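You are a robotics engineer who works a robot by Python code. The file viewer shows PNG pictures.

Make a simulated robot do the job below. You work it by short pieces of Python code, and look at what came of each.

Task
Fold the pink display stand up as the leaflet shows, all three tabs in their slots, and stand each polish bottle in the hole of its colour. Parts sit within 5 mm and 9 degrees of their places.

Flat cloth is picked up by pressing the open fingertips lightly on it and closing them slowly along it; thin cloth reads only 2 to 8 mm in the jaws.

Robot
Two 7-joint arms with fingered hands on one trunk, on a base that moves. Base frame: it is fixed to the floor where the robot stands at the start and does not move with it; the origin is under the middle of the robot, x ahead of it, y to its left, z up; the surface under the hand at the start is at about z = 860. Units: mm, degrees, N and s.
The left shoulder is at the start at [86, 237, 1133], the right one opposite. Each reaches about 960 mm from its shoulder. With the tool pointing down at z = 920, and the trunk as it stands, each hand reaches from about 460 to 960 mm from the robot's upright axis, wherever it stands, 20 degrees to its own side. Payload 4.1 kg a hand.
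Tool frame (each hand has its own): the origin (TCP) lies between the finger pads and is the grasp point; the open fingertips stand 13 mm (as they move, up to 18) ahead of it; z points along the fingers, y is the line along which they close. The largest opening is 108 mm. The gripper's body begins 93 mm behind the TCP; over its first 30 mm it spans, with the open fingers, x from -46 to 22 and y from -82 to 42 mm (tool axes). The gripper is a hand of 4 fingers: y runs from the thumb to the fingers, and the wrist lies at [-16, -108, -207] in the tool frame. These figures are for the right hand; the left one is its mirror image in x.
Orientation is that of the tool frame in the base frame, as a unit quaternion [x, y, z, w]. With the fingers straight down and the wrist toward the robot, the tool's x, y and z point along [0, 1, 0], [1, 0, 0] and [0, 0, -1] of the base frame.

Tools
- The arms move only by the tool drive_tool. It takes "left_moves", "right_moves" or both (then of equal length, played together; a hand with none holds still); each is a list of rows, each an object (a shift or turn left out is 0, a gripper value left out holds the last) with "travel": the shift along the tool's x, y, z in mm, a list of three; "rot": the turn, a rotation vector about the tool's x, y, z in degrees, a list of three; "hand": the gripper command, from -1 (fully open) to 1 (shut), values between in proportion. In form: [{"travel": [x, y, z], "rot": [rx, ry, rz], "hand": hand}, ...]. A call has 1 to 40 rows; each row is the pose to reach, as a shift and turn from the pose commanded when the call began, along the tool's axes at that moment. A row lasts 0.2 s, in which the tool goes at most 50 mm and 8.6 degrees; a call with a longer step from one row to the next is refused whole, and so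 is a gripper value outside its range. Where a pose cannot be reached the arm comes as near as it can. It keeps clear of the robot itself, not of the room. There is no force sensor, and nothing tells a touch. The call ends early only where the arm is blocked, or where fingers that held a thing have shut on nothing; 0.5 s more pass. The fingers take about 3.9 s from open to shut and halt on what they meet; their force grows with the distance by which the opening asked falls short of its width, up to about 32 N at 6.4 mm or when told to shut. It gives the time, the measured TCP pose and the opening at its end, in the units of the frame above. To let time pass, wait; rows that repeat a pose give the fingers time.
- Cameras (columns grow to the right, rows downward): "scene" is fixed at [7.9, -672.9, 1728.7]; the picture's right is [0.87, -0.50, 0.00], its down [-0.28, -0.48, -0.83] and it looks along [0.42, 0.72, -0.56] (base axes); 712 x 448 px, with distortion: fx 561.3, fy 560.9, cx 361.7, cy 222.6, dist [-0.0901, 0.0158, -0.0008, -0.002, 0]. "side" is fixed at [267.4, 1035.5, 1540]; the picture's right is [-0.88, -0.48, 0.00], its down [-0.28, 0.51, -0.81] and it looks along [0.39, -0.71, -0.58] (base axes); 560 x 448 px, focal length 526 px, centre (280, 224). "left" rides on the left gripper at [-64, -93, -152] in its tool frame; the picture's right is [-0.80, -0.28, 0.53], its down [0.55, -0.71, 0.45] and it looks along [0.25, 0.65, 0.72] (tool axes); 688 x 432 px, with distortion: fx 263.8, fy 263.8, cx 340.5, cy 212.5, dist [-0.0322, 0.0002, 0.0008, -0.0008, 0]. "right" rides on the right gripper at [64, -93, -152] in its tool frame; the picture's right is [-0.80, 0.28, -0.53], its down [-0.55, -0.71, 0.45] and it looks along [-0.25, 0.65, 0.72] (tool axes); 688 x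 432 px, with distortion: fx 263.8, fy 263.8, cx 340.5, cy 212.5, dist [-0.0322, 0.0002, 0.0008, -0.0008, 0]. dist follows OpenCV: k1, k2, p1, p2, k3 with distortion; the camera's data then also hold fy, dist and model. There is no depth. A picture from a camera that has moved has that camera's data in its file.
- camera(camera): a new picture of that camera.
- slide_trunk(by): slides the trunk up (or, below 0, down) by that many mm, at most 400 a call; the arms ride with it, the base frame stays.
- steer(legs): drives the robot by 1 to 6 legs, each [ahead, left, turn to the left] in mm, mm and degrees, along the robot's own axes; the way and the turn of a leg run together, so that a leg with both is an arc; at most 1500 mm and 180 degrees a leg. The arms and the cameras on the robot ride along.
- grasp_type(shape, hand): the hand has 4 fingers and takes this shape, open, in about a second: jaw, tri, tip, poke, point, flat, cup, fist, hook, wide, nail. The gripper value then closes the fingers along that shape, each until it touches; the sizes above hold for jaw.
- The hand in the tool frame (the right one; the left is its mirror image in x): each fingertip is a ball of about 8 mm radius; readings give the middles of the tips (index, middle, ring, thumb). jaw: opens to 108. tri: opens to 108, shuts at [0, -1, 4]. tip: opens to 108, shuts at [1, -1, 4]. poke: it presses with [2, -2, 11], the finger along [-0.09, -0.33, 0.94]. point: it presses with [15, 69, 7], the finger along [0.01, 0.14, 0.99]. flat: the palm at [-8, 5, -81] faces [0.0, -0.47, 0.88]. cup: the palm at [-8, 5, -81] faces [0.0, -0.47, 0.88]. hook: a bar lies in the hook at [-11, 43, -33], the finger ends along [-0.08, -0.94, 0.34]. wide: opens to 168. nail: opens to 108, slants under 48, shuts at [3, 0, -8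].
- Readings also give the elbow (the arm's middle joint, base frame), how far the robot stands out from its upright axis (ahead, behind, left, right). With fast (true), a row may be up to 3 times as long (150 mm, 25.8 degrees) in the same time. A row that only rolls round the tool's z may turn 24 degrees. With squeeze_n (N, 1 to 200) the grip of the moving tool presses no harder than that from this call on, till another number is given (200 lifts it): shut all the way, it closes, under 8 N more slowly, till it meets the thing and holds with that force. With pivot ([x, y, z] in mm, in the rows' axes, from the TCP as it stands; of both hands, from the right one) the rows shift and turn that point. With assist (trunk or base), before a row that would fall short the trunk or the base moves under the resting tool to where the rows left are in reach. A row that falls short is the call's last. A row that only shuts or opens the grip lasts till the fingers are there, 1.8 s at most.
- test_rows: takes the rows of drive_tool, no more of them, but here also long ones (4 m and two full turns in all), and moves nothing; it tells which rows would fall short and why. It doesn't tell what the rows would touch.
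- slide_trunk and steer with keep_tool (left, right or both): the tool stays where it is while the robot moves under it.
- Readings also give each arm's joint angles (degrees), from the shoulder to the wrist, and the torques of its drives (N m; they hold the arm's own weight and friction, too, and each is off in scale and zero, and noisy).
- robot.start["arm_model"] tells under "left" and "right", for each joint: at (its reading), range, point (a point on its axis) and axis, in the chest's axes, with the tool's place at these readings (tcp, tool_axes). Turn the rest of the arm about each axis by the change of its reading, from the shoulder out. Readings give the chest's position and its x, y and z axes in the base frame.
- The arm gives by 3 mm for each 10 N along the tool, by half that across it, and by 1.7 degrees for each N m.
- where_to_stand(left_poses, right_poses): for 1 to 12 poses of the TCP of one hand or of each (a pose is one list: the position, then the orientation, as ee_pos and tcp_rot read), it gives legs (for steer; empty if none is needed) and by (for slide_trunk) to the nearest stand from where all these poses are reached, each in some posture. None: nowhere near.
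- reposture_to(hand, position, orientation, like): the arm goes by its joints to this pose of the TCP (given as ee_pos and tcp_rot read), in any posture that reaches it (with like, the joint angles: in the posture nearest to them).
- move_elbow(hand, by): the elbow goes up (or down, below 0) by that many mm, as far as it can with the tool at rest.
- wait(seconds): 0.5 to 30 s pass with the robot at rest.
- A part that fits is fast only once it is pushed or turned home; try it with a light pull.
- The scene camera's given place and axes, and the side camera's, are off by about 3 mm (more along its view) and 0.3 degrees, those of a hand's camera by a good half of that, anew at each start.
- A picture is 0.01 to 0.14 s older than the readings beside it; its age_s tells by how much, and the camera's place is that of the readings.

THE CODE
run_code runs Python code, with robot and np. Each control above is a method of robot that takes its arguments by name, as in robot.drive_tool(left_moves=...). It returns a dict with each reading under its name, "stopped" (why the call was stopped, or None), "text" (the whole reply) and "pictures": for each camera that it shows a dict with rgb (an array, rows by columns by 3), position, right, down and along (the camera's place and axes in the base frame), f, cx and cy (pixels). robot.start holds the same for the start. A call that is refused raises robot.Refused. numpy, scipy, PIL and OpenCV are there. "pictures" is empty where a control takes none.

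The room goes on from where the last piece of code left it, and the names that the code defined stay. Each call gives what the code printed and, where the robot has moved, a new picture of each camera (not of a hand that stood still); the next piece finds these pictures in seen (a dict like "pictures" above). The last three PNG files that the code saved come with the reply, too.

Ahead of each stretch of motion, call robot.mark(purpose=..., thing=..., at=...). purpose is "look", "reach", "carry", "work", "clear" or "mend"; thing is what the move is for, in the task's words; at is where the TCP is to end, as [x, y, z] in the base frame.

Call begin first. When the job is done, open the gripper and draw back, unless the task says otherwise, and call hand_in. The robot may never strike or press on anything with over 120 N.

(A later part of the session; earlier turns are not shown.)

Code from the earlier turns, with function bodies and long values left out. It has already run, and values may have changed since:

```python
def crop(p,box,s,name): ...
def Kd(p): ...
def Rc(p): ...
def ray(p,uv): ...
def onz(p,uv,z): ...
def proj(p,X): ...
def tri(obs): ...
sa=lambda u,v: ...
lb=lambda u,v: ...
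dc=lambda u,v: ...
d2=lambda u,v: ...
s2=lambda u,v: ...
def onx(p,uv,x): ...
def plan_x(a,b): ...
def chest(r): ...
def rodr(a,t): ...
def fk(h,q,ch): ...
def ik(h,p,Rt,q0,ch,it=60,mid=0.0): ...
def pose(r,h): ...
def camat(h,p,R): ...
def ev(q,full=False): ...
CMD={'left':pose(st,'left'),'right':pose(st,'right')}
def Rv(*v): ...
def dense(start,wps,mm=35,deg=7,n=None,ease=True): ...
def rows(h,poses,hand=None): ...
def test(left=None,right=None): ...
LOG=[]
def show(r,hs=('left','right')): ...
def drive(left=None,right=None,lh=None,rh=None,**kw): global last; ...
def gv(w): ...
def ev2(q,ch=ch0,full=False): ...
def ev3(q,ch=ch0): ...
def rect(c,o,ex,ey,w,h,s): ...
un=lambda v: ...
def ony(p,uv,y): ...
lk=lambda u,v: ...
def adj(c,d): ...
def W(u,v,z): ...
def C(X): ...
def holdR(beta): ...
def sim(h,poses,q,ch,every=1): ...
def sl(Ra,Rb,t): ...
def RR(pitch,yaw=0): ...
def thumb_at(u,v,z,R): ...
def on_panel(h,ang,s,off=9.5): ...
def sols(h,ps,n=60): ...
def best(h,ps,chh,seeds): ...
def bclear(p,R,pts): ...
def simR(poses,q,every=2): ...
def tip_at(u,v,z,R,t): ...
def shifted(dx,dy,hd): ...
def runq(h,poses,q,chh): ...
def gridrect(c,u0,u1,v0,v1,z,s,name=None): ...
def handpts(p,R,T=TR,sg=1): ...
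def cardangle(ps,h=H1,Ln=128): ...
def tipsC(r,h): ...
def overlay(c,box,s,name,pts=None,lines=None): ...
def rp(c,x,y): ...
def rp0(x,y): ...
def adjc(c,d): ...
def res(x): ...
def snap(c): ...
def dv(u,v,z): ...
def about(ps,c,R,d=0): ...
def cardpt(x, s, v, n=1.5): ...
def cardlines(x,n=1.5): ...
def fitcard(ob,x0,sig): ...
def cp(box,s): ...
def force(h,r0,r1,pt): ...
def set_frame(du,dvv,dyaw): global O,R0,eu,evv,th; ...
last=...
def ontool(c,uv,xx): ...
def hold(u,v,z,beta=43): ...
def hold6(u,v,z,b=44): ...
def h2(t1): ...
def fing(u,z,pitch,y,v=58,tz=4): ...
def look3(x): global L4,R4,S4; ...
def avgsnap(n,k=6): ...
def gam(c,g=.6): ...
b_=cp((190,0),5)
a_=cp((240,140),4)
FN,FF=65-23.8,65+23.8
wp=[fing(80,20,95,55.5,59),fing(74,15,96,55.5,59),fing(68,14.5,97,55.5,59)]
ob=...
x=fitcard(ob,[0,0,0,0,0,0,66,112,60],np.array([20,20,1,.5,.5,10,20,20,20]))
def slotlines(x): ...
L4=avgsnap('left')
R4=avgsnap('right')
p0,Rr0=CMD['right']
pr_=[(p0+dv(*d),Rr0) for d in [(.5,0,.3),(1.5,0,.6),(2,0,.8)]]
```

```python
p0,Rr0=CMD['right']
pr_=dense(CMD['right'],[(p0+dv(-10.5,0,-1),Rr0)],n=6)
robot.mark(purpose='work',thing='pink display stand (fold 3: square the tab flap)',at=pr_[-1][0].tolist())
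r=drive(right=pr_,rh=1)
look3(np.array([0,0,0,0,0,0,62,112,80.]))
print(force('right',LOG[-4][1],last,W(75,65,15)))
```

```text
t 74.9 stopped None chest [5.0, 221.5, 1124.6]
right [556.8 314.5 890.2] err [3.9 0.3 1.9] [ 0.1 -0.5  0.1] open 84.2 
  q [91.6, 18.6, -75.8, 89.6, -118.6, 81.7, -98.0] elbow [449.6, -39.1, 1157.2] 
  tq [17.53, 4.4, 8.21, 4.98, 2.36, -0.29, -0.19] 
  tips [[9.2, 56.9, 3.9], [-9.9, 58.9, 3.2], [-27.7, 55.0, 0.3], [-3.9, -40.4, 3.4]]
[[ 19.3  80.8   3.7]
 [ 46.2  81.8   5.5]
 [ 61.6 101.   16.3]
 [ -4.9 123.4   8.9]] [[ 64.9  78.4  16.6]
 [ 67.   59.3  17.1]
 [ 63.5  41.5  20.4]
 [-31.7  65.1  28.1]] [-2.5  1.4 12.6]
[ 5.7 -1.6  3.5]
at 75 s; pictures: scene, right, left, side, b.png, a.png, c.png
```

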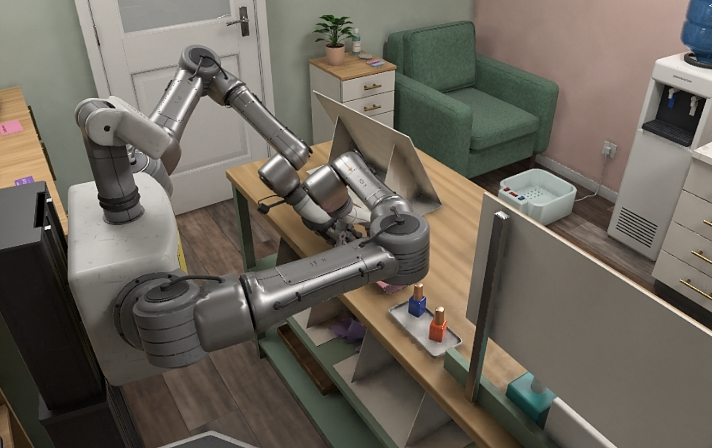

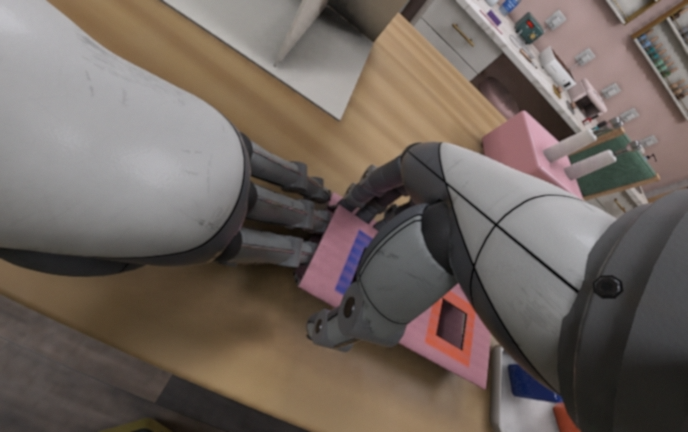

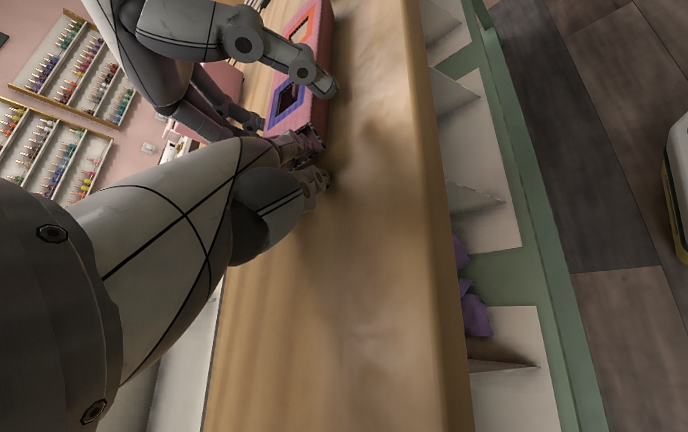

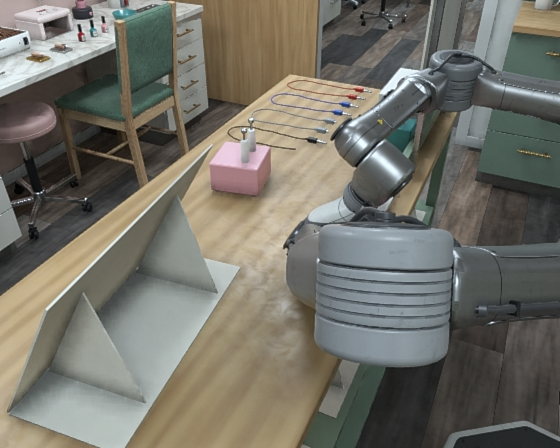

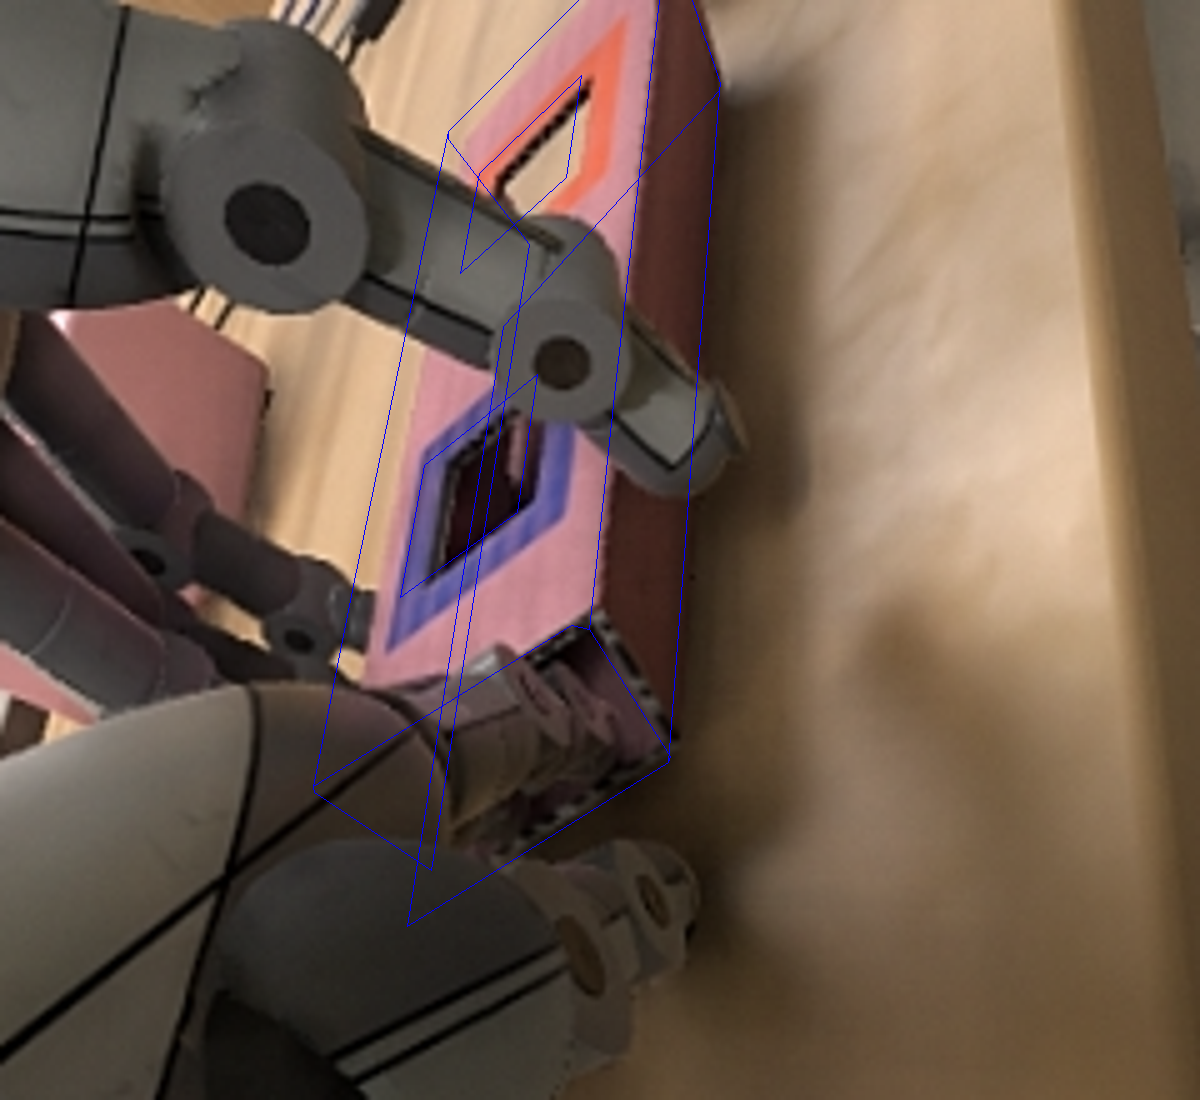

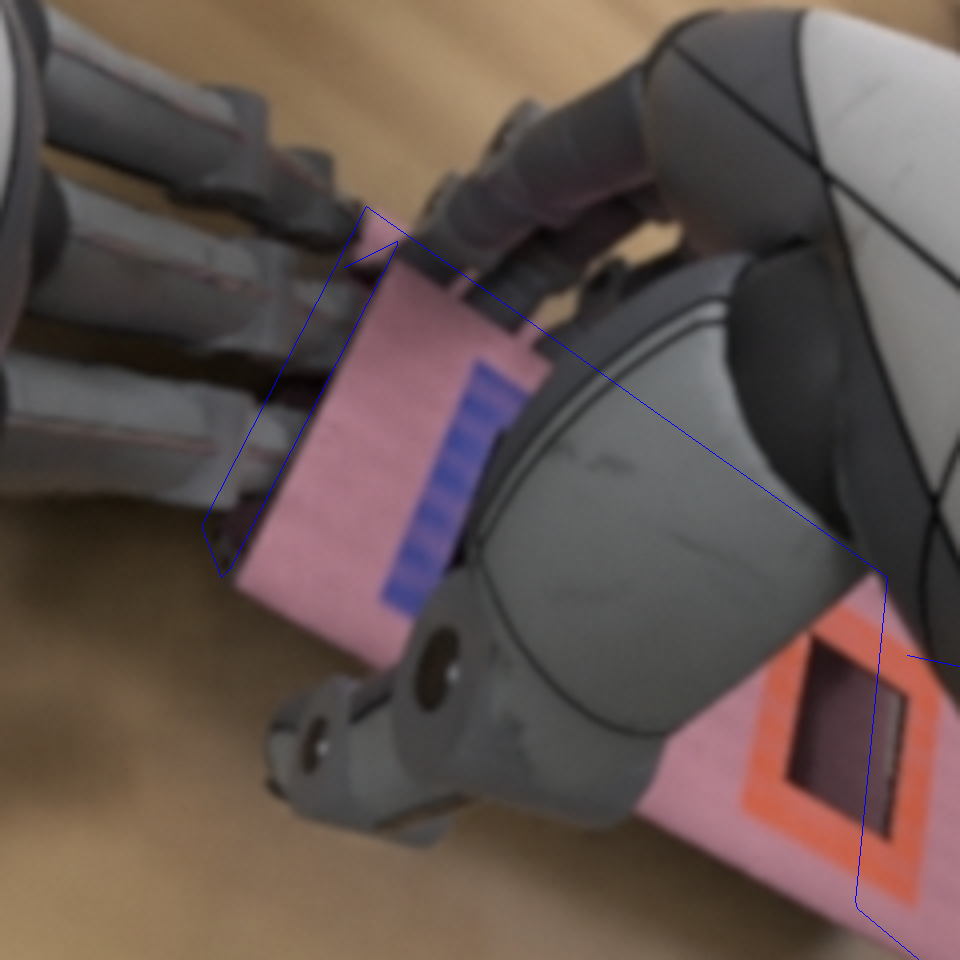

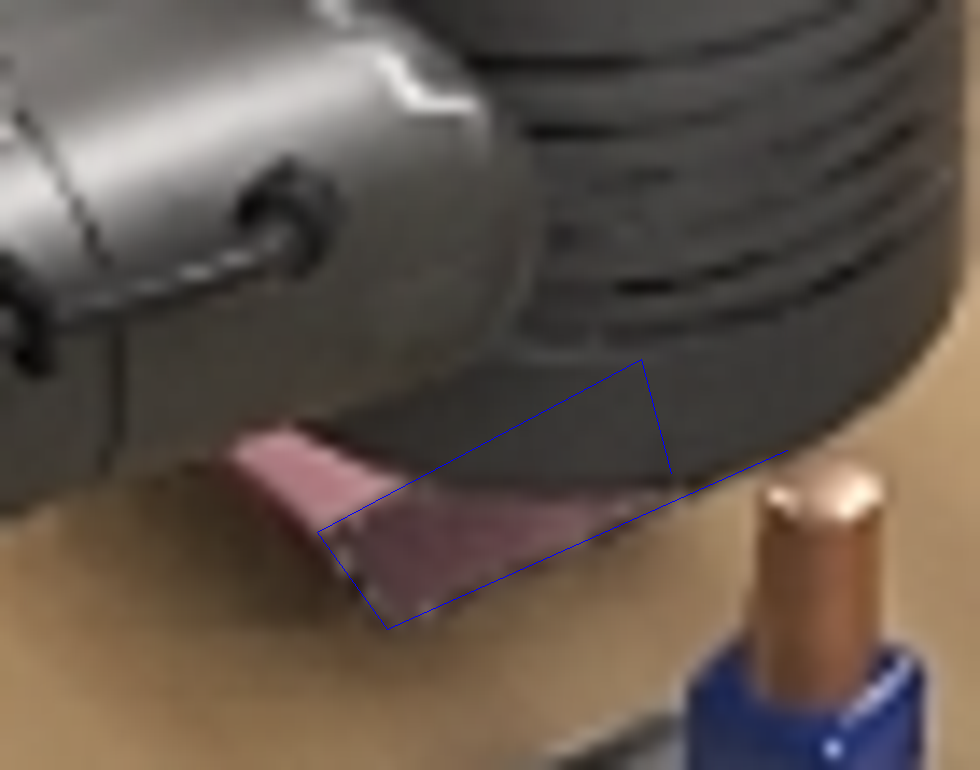

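```python
import inspect
xc=[0,0,0,0,0,0,59,116,74]
look3(xc)
crop(gam(L4,.55),(190,0,430,220),5,'c.png')
```

```text
[[ 19.3  80.8   3.7]
 [ 46.2  81.8   5.5]
 [ 61.6 101.   16.3]
 [ -4.9 123.4   8.9]] [[ 64.9  78.4  16.6]
 [ 67.   59.3  17.1]
 [ 63.5  41.5  20.4]
 [-31.7  65.1  28.1]] [-2.5  1.4 12.6]
at 77 s; pictures: b.png, a.png, c.png
```

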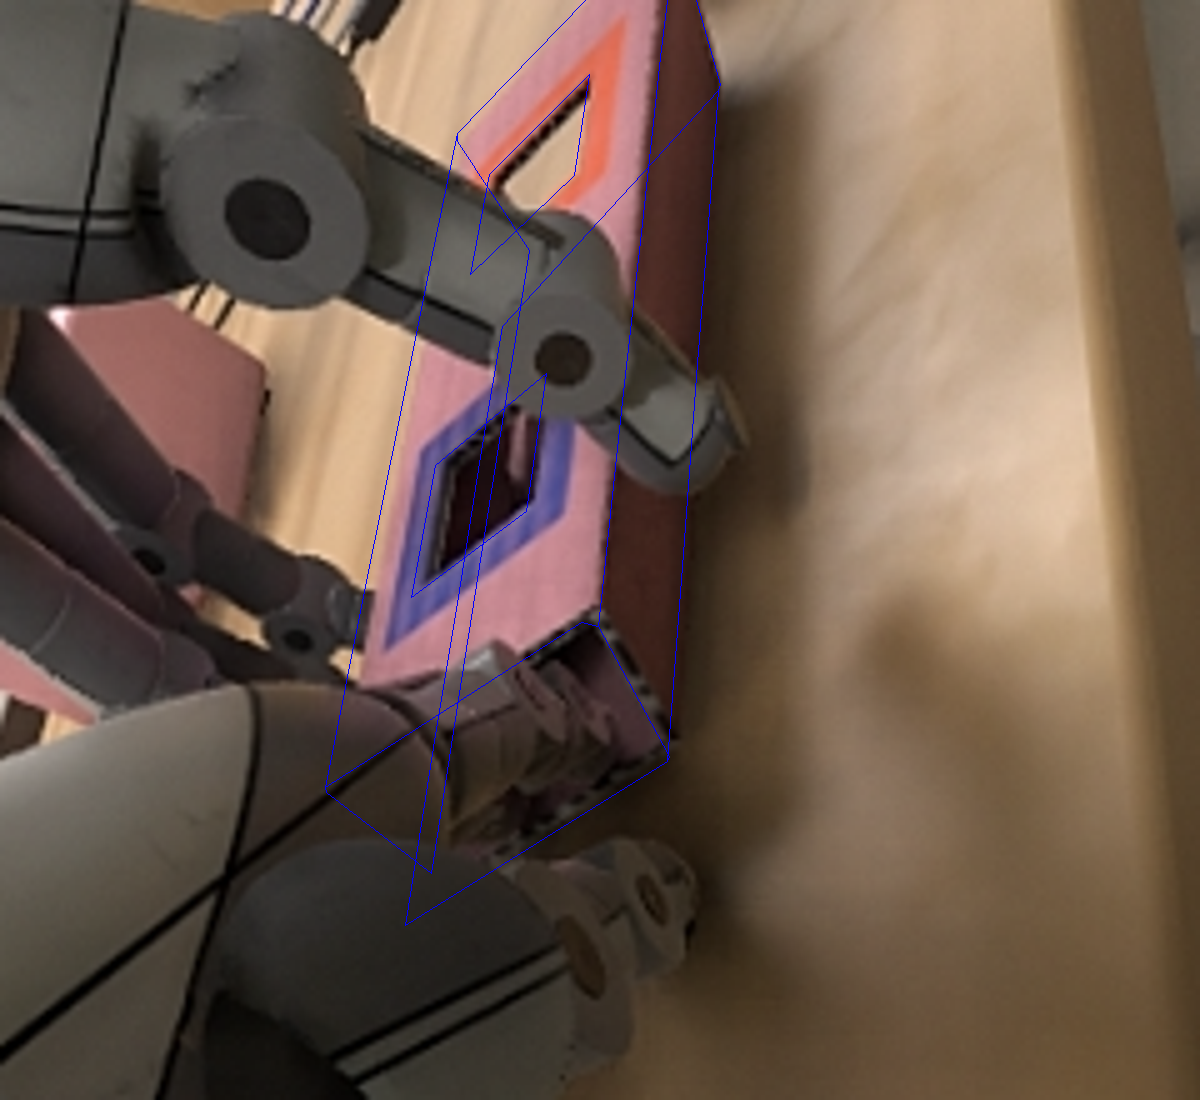

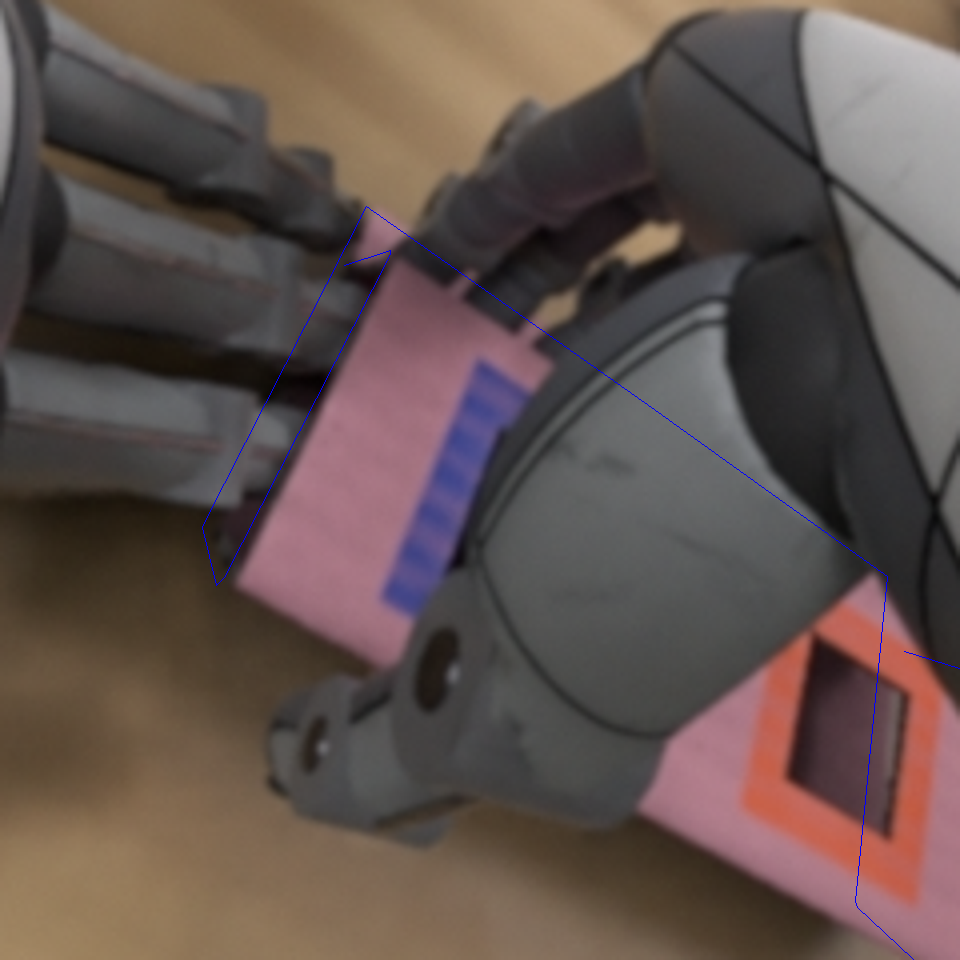

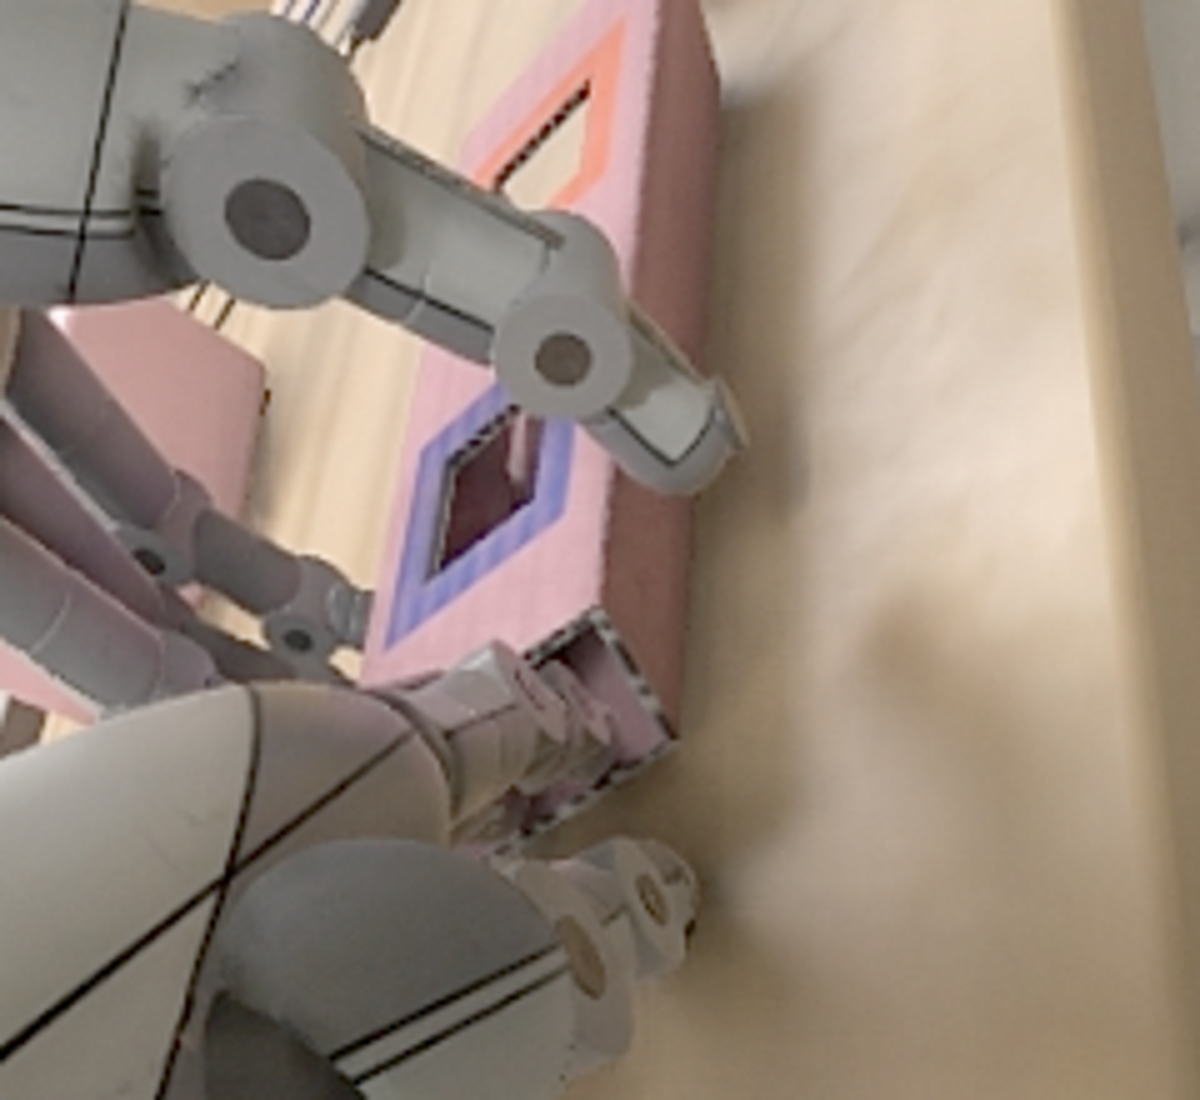

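```python
b_=cp((190,0),5);a_=cp((240,140),4)
ob=[(L4,(FN,-65.8,-1.5),b_(628,15)),(L4,(FF,65.8,-1.5),b_(385,652)),(L4,(FF,18.2,-1.5),b_(422,447)),(L4,(FN,65.8,-1.5),b_(566,515)),
(L4,(98.3,-90,-1.5),b_(467,137)),(L4,(32.01,90,-1.5),b_(598,608)),(L4,(0.01,90,-1.5),b_(677,743)),
(R4,(FF,65.8,-1.5),a_(479,359)),(R4,(FN,65.8,-1.5),a_(381,601)),(R4,(32.01,90,-1.5),a_(237,582)),(R4,(FN,-18.2,-1.5),a_(740,806)),(R4,(FN,-65.8,-1.5),a_(916,906)),(R4,(-84.5,90,1.5),a_(366,206))]
xc=fitcard(ob,xc,np.array([3,3,.7,1,1,2,10,10,1]))
for s in(32,98.3,128,131):print(s,cardpt(xc,s,60,0),cardpt(xc,s,-60,0))
La=avgsnap('left') if True else None
overlay(gam(La,.5),(265,72,305,128),18,'a.png',None,slotlines(xc))
crop(gam(La,.5),(265,72,305,128),18,'b.png')
overlay(gam(La,.6),(190,0,430,220),5,'c.png',None,cardlines(xc,-1.5))
```

```text
[0.4, -2.6, -0.6, -0.4, 1.3, 0.4, 58.2, 116.2, 74.0] res [-1.8, 0.8, 0.3, -0.7, -0.2, 1.2, -1.1, 0.4, -1.8, -0.6, -2.1, 0.8, -0.2, 0.4, -0.5, 3.1, 0.1, 0.5, -0.3, 0.7, -0.1, 0.7, -2.4, -0.5, 1.7, 1.3]
32 [-16.2  57.5  25.1] [-15.4 -62.5  25.9]
98.3 [49.9 58.  30. ] [ 50.7 -62.   30.8]
128 [60.2 57.8  2.1] [ 61.  -62.1   2.9]
131 [61.2 57.8 -0.7] [ 62.  -62.2   0.1]
at 80 s; pictures: a.png, b.png, c.png
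```

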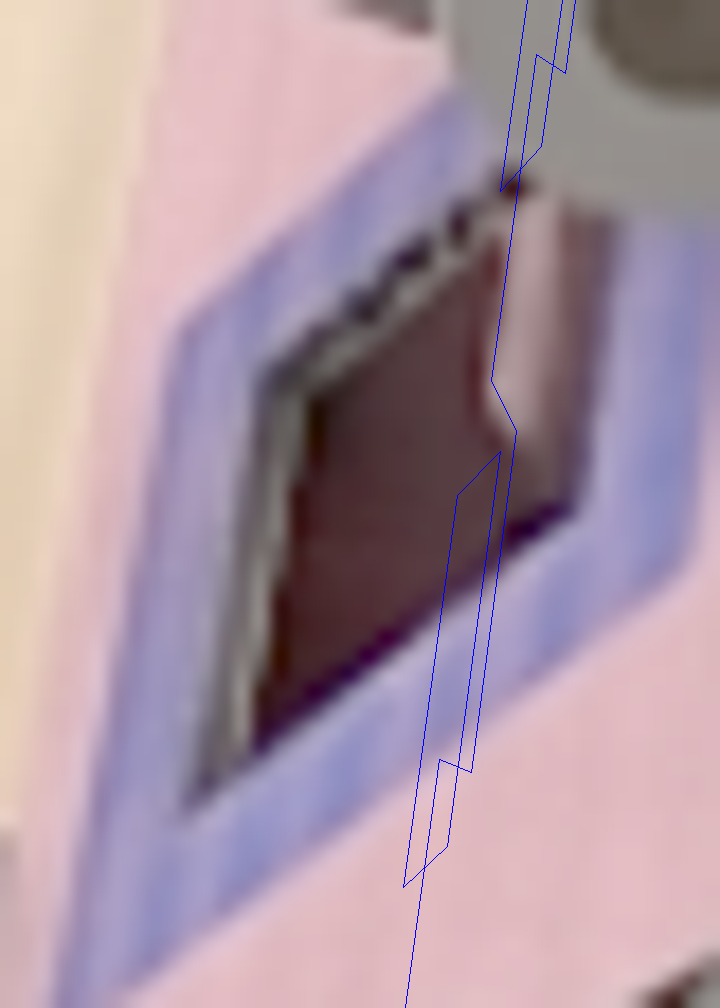

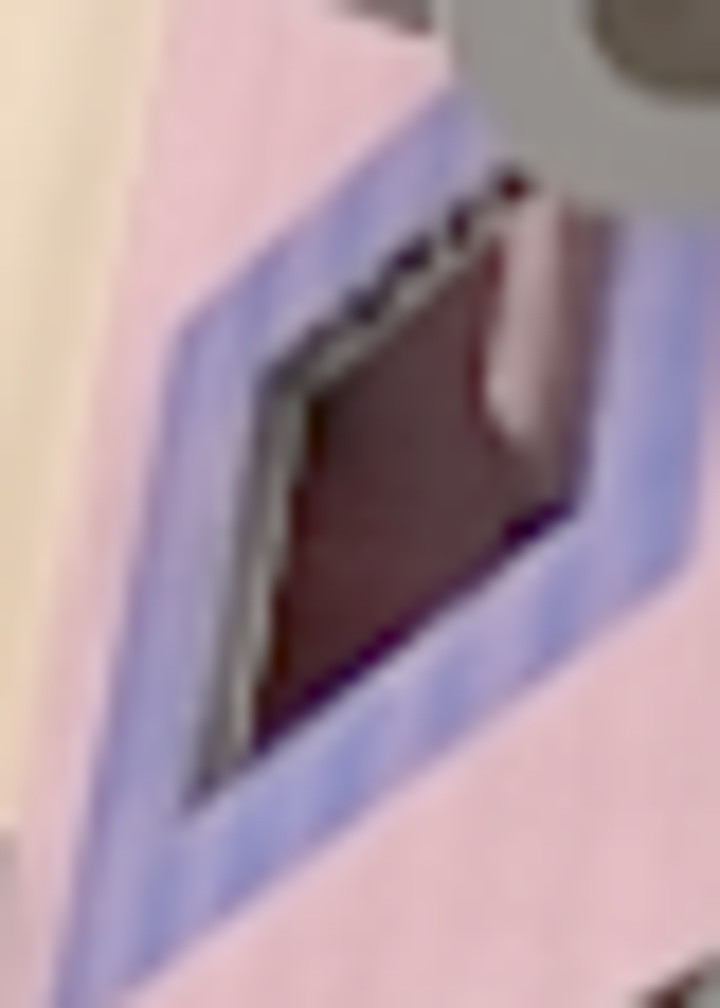

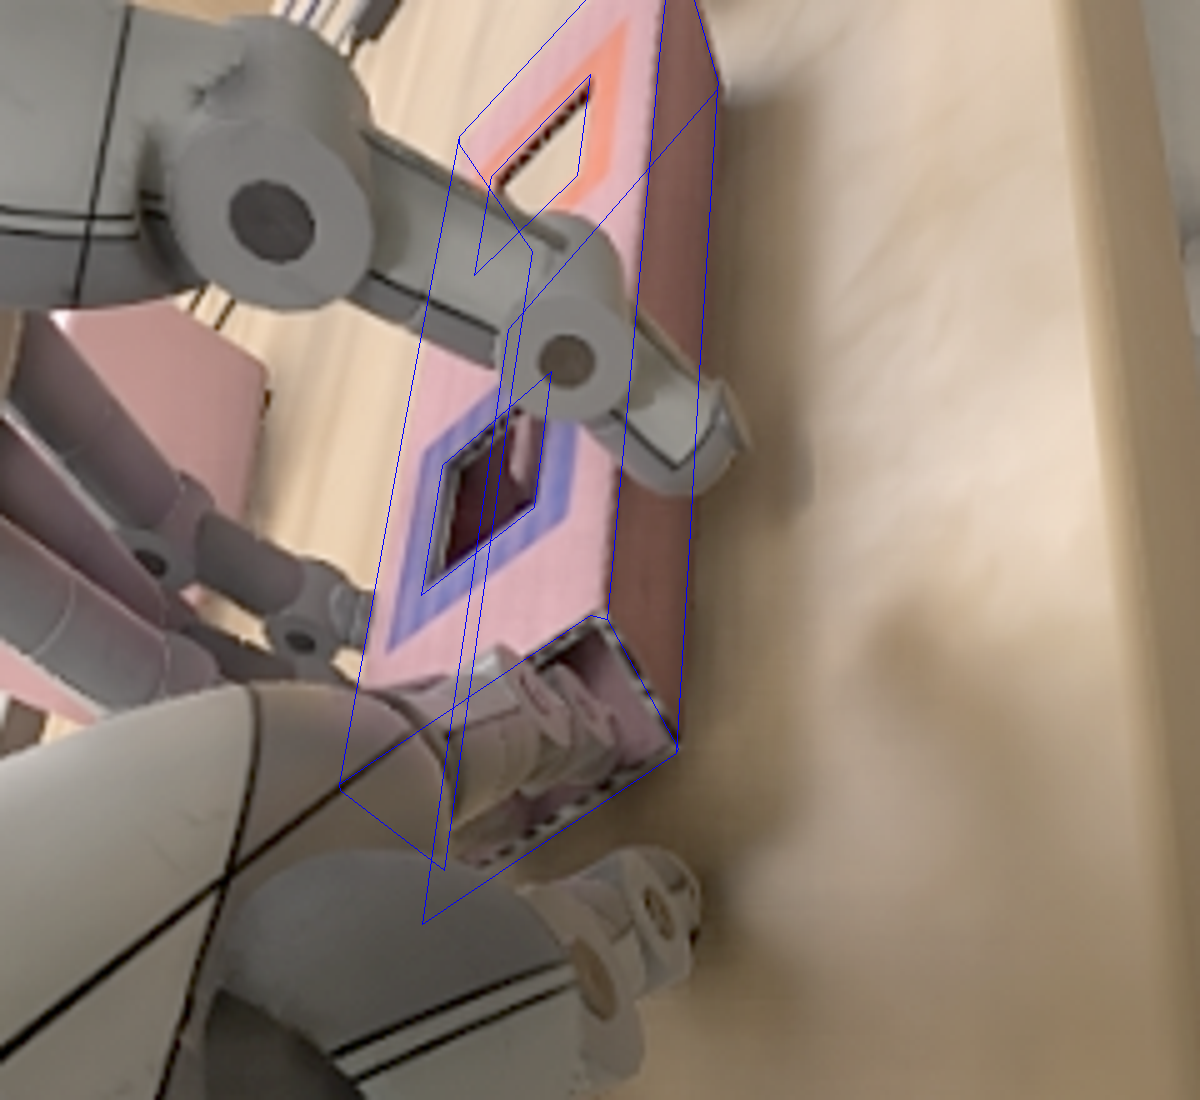

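```python
p0,R0_=CMD['right']
ft=np.array([-10,57,4.])
f0=C(p0+R0_@ft);print('cmd finger',f0)
tg=fing(f0[0]-1.5,f0[2]-3,99,57,v=f0[1])
robot.mark(purpose='work',thing='pink display stand',at=tg[0].tolist())
ps=dense(CMD['right'],[tg],n=3)
r=drive(right=ps+[tg],rh=[gv(92)]*3+[1])
look3(xc)
crop(gam(L4,.5),(265,72,305,128),18,'c.png')
print(r['right_fingertips'])
```

```text
cmd finger [61.  59.  14.1]
t 83.9 stopped None chest [4.7, 221.6, 1124.6]
right [554.5 316.6 887.7] err [2.7 2.5 0.4] [ 0.1 -1.   0.2] open 79.5 
  q [91.3, 18.5, -75.5, 88.4, -116.9, 81.8, -99.2] elbow [452.6, -36.7, 1154.9] 
  tq [17.34, 6.07, 7.84, 4.53, 1.65, -0.2, -0.12] 
  tips [[8.6, 57.4, 4.3], [-10.4, 57.3, 4.7], [-27.9, 55.9, 0.4], [-3.1, -33.5, 2.1]]
[[ 19.6  82.4   3.8]
 [ 44.6  82.6   5.1]
 [ 61.3 102.3  15.7]
 [ -5.3 124.5   8.6]] [[ 62.9  80.1  12.1]
 [ 62.8  61.1  11.7]
 [ 62.   43.6  16.2]
 [-26.8  68.1  27. ]] [-3.3  3.  13.7]
[[8.6, 57.4, 4.3], [-10.4, 57.3, 4.7], [-27.9, 55.9, 0.4], [-3.1, -33.5, 2.1]]
at 84 s; pictures: scene, right, left, side, b.png, a.png, c.png
```

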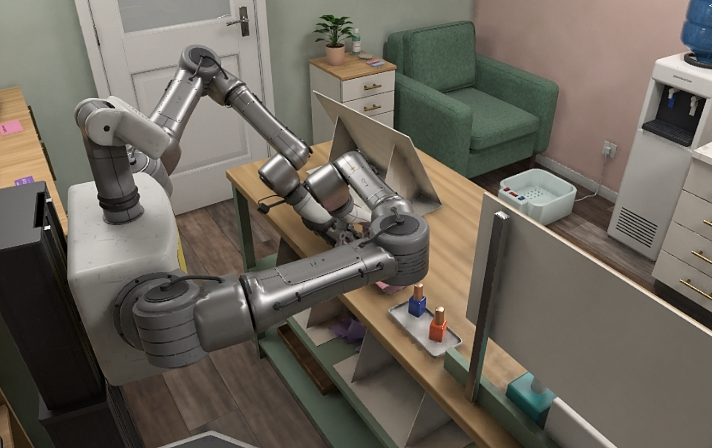

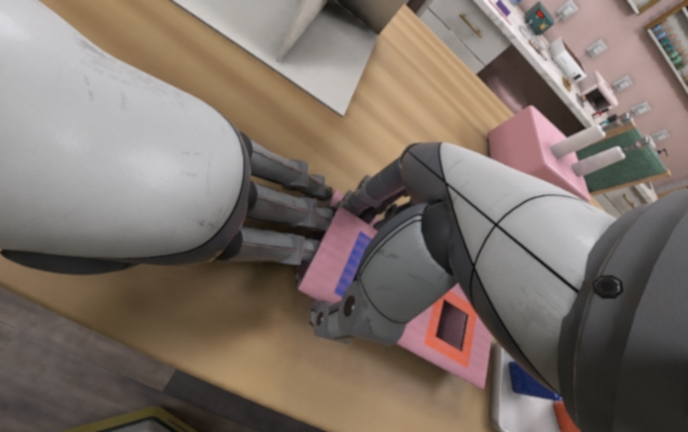

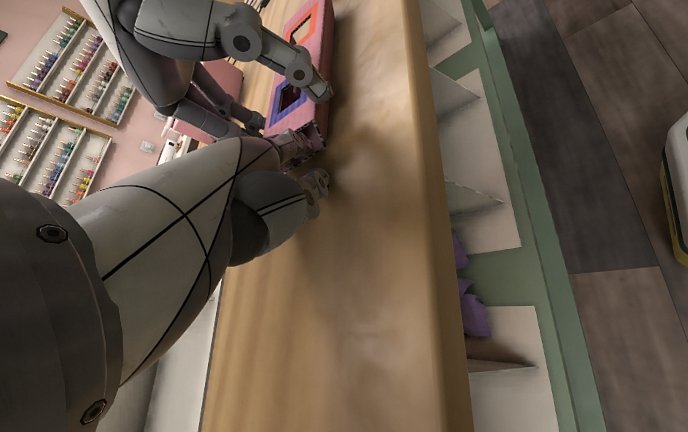

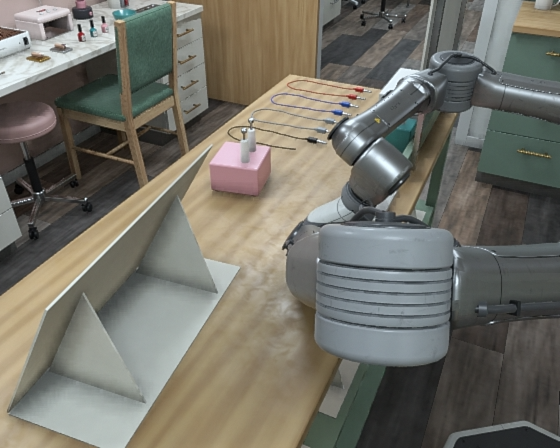

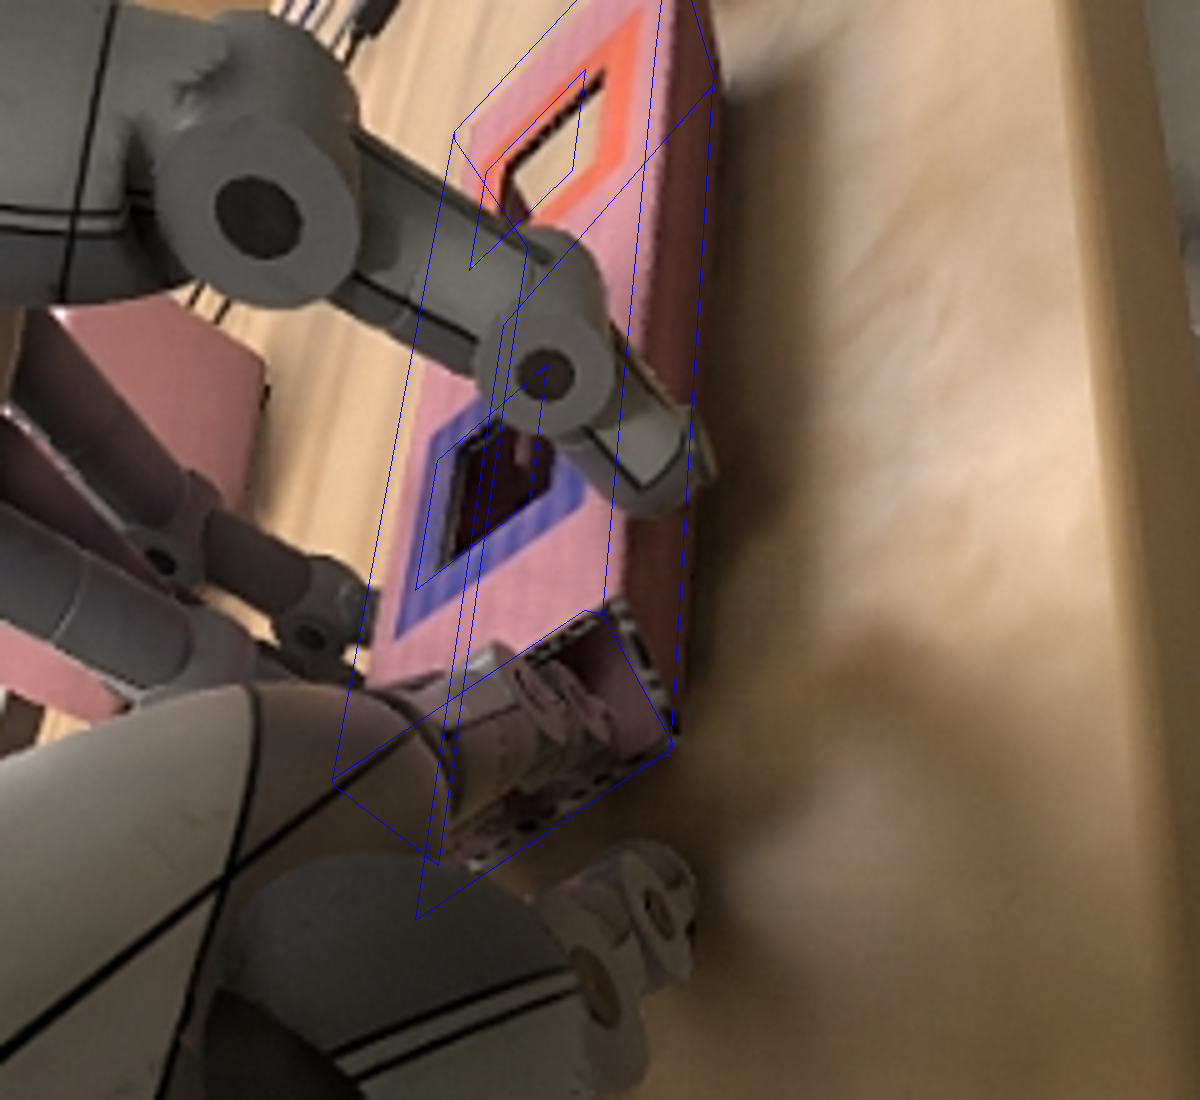

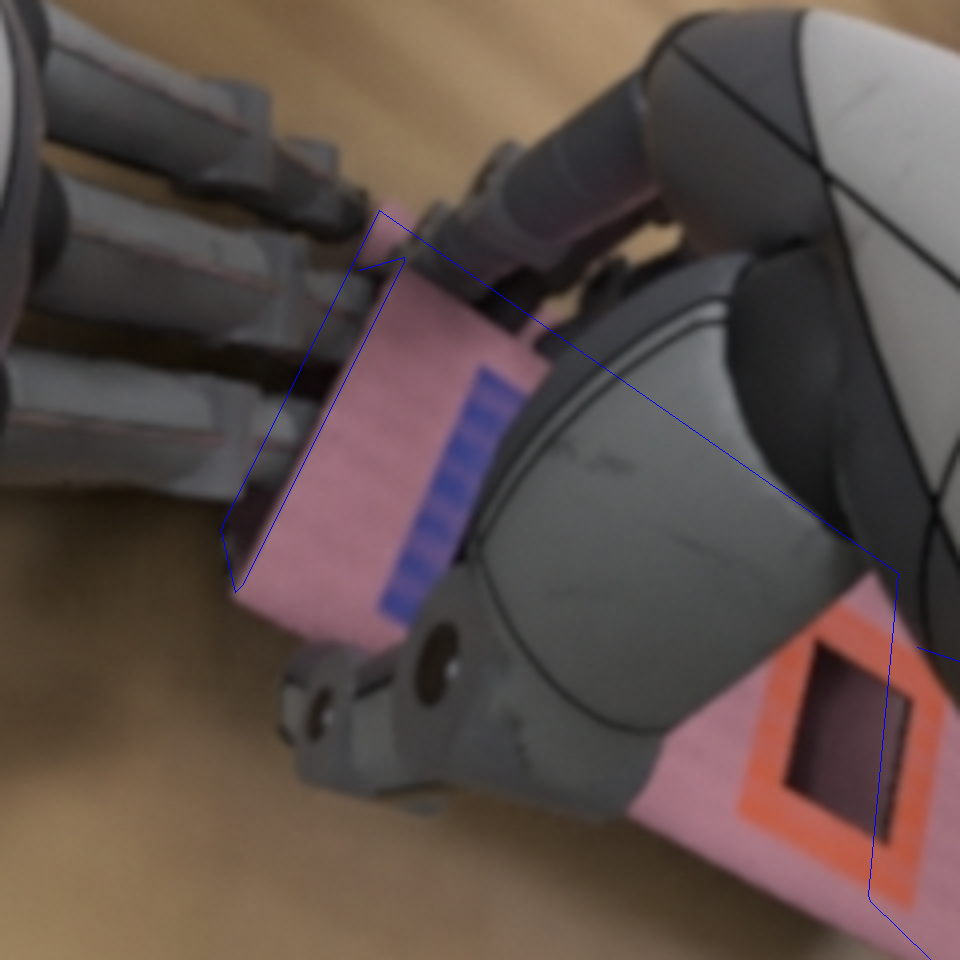

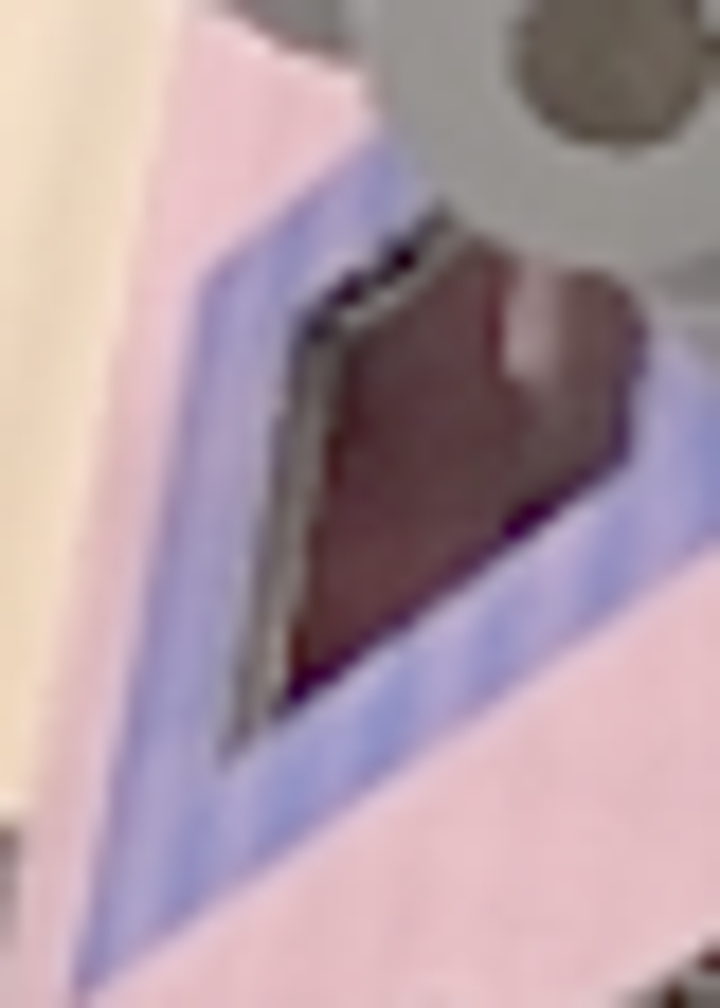

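```python
tg=fing(72,10.3,99.7,57,v=60)
robot.mark(purpose='work',thing='pink display stand',at=tg[0].tolist())
ps=dense(CMD['right'],[tg],n=6)
r=drive(right=ps)
xc=np.array([0,0,0,0,0,0,72,106,82.])
look3(xc)
crop(gam(L4,.5),(250,72,300,138),15,'c.png')
```

```text
t 85.6 stopped None chest [3.0, 220.1, 1125.3]
right [563.1 315.8 889.2] err [-1.3 -0.1  2.1] [-0.2 -0.3  0. ] open 81.7 
  q [91.3, 17.8, -75.3, 85.1, -115.5, 81.2, -102.1] elbow [451.1, -33.1, 1153.7] 
  tq [18.14, 8.26, 7.12, 0.97, -0.45, -0.59, -0.08] 
  tips [[7.1, 54.9, 6.3], [-10.0, 55.4, 4.2], [-28.2, 50.9, -0.2], [-4.1, -38.1, 2.5]]
[[ 19.2  81.8   4.8]
 [ 47.   82.7   4.2]
 [ 61.1 102.   16. ]
 [ -5.5 124.    8.9]] [[ 68.3  77.1  10.7]
 [ 69.2  60.   12.7]
 [ 65.5  41.8  17.9]
 [-22.8  65.9  29.7]] [ 0.  -0.4 11.3]
at 86 s; pictures: scene, right, side, b.png, a.png, c.png
```

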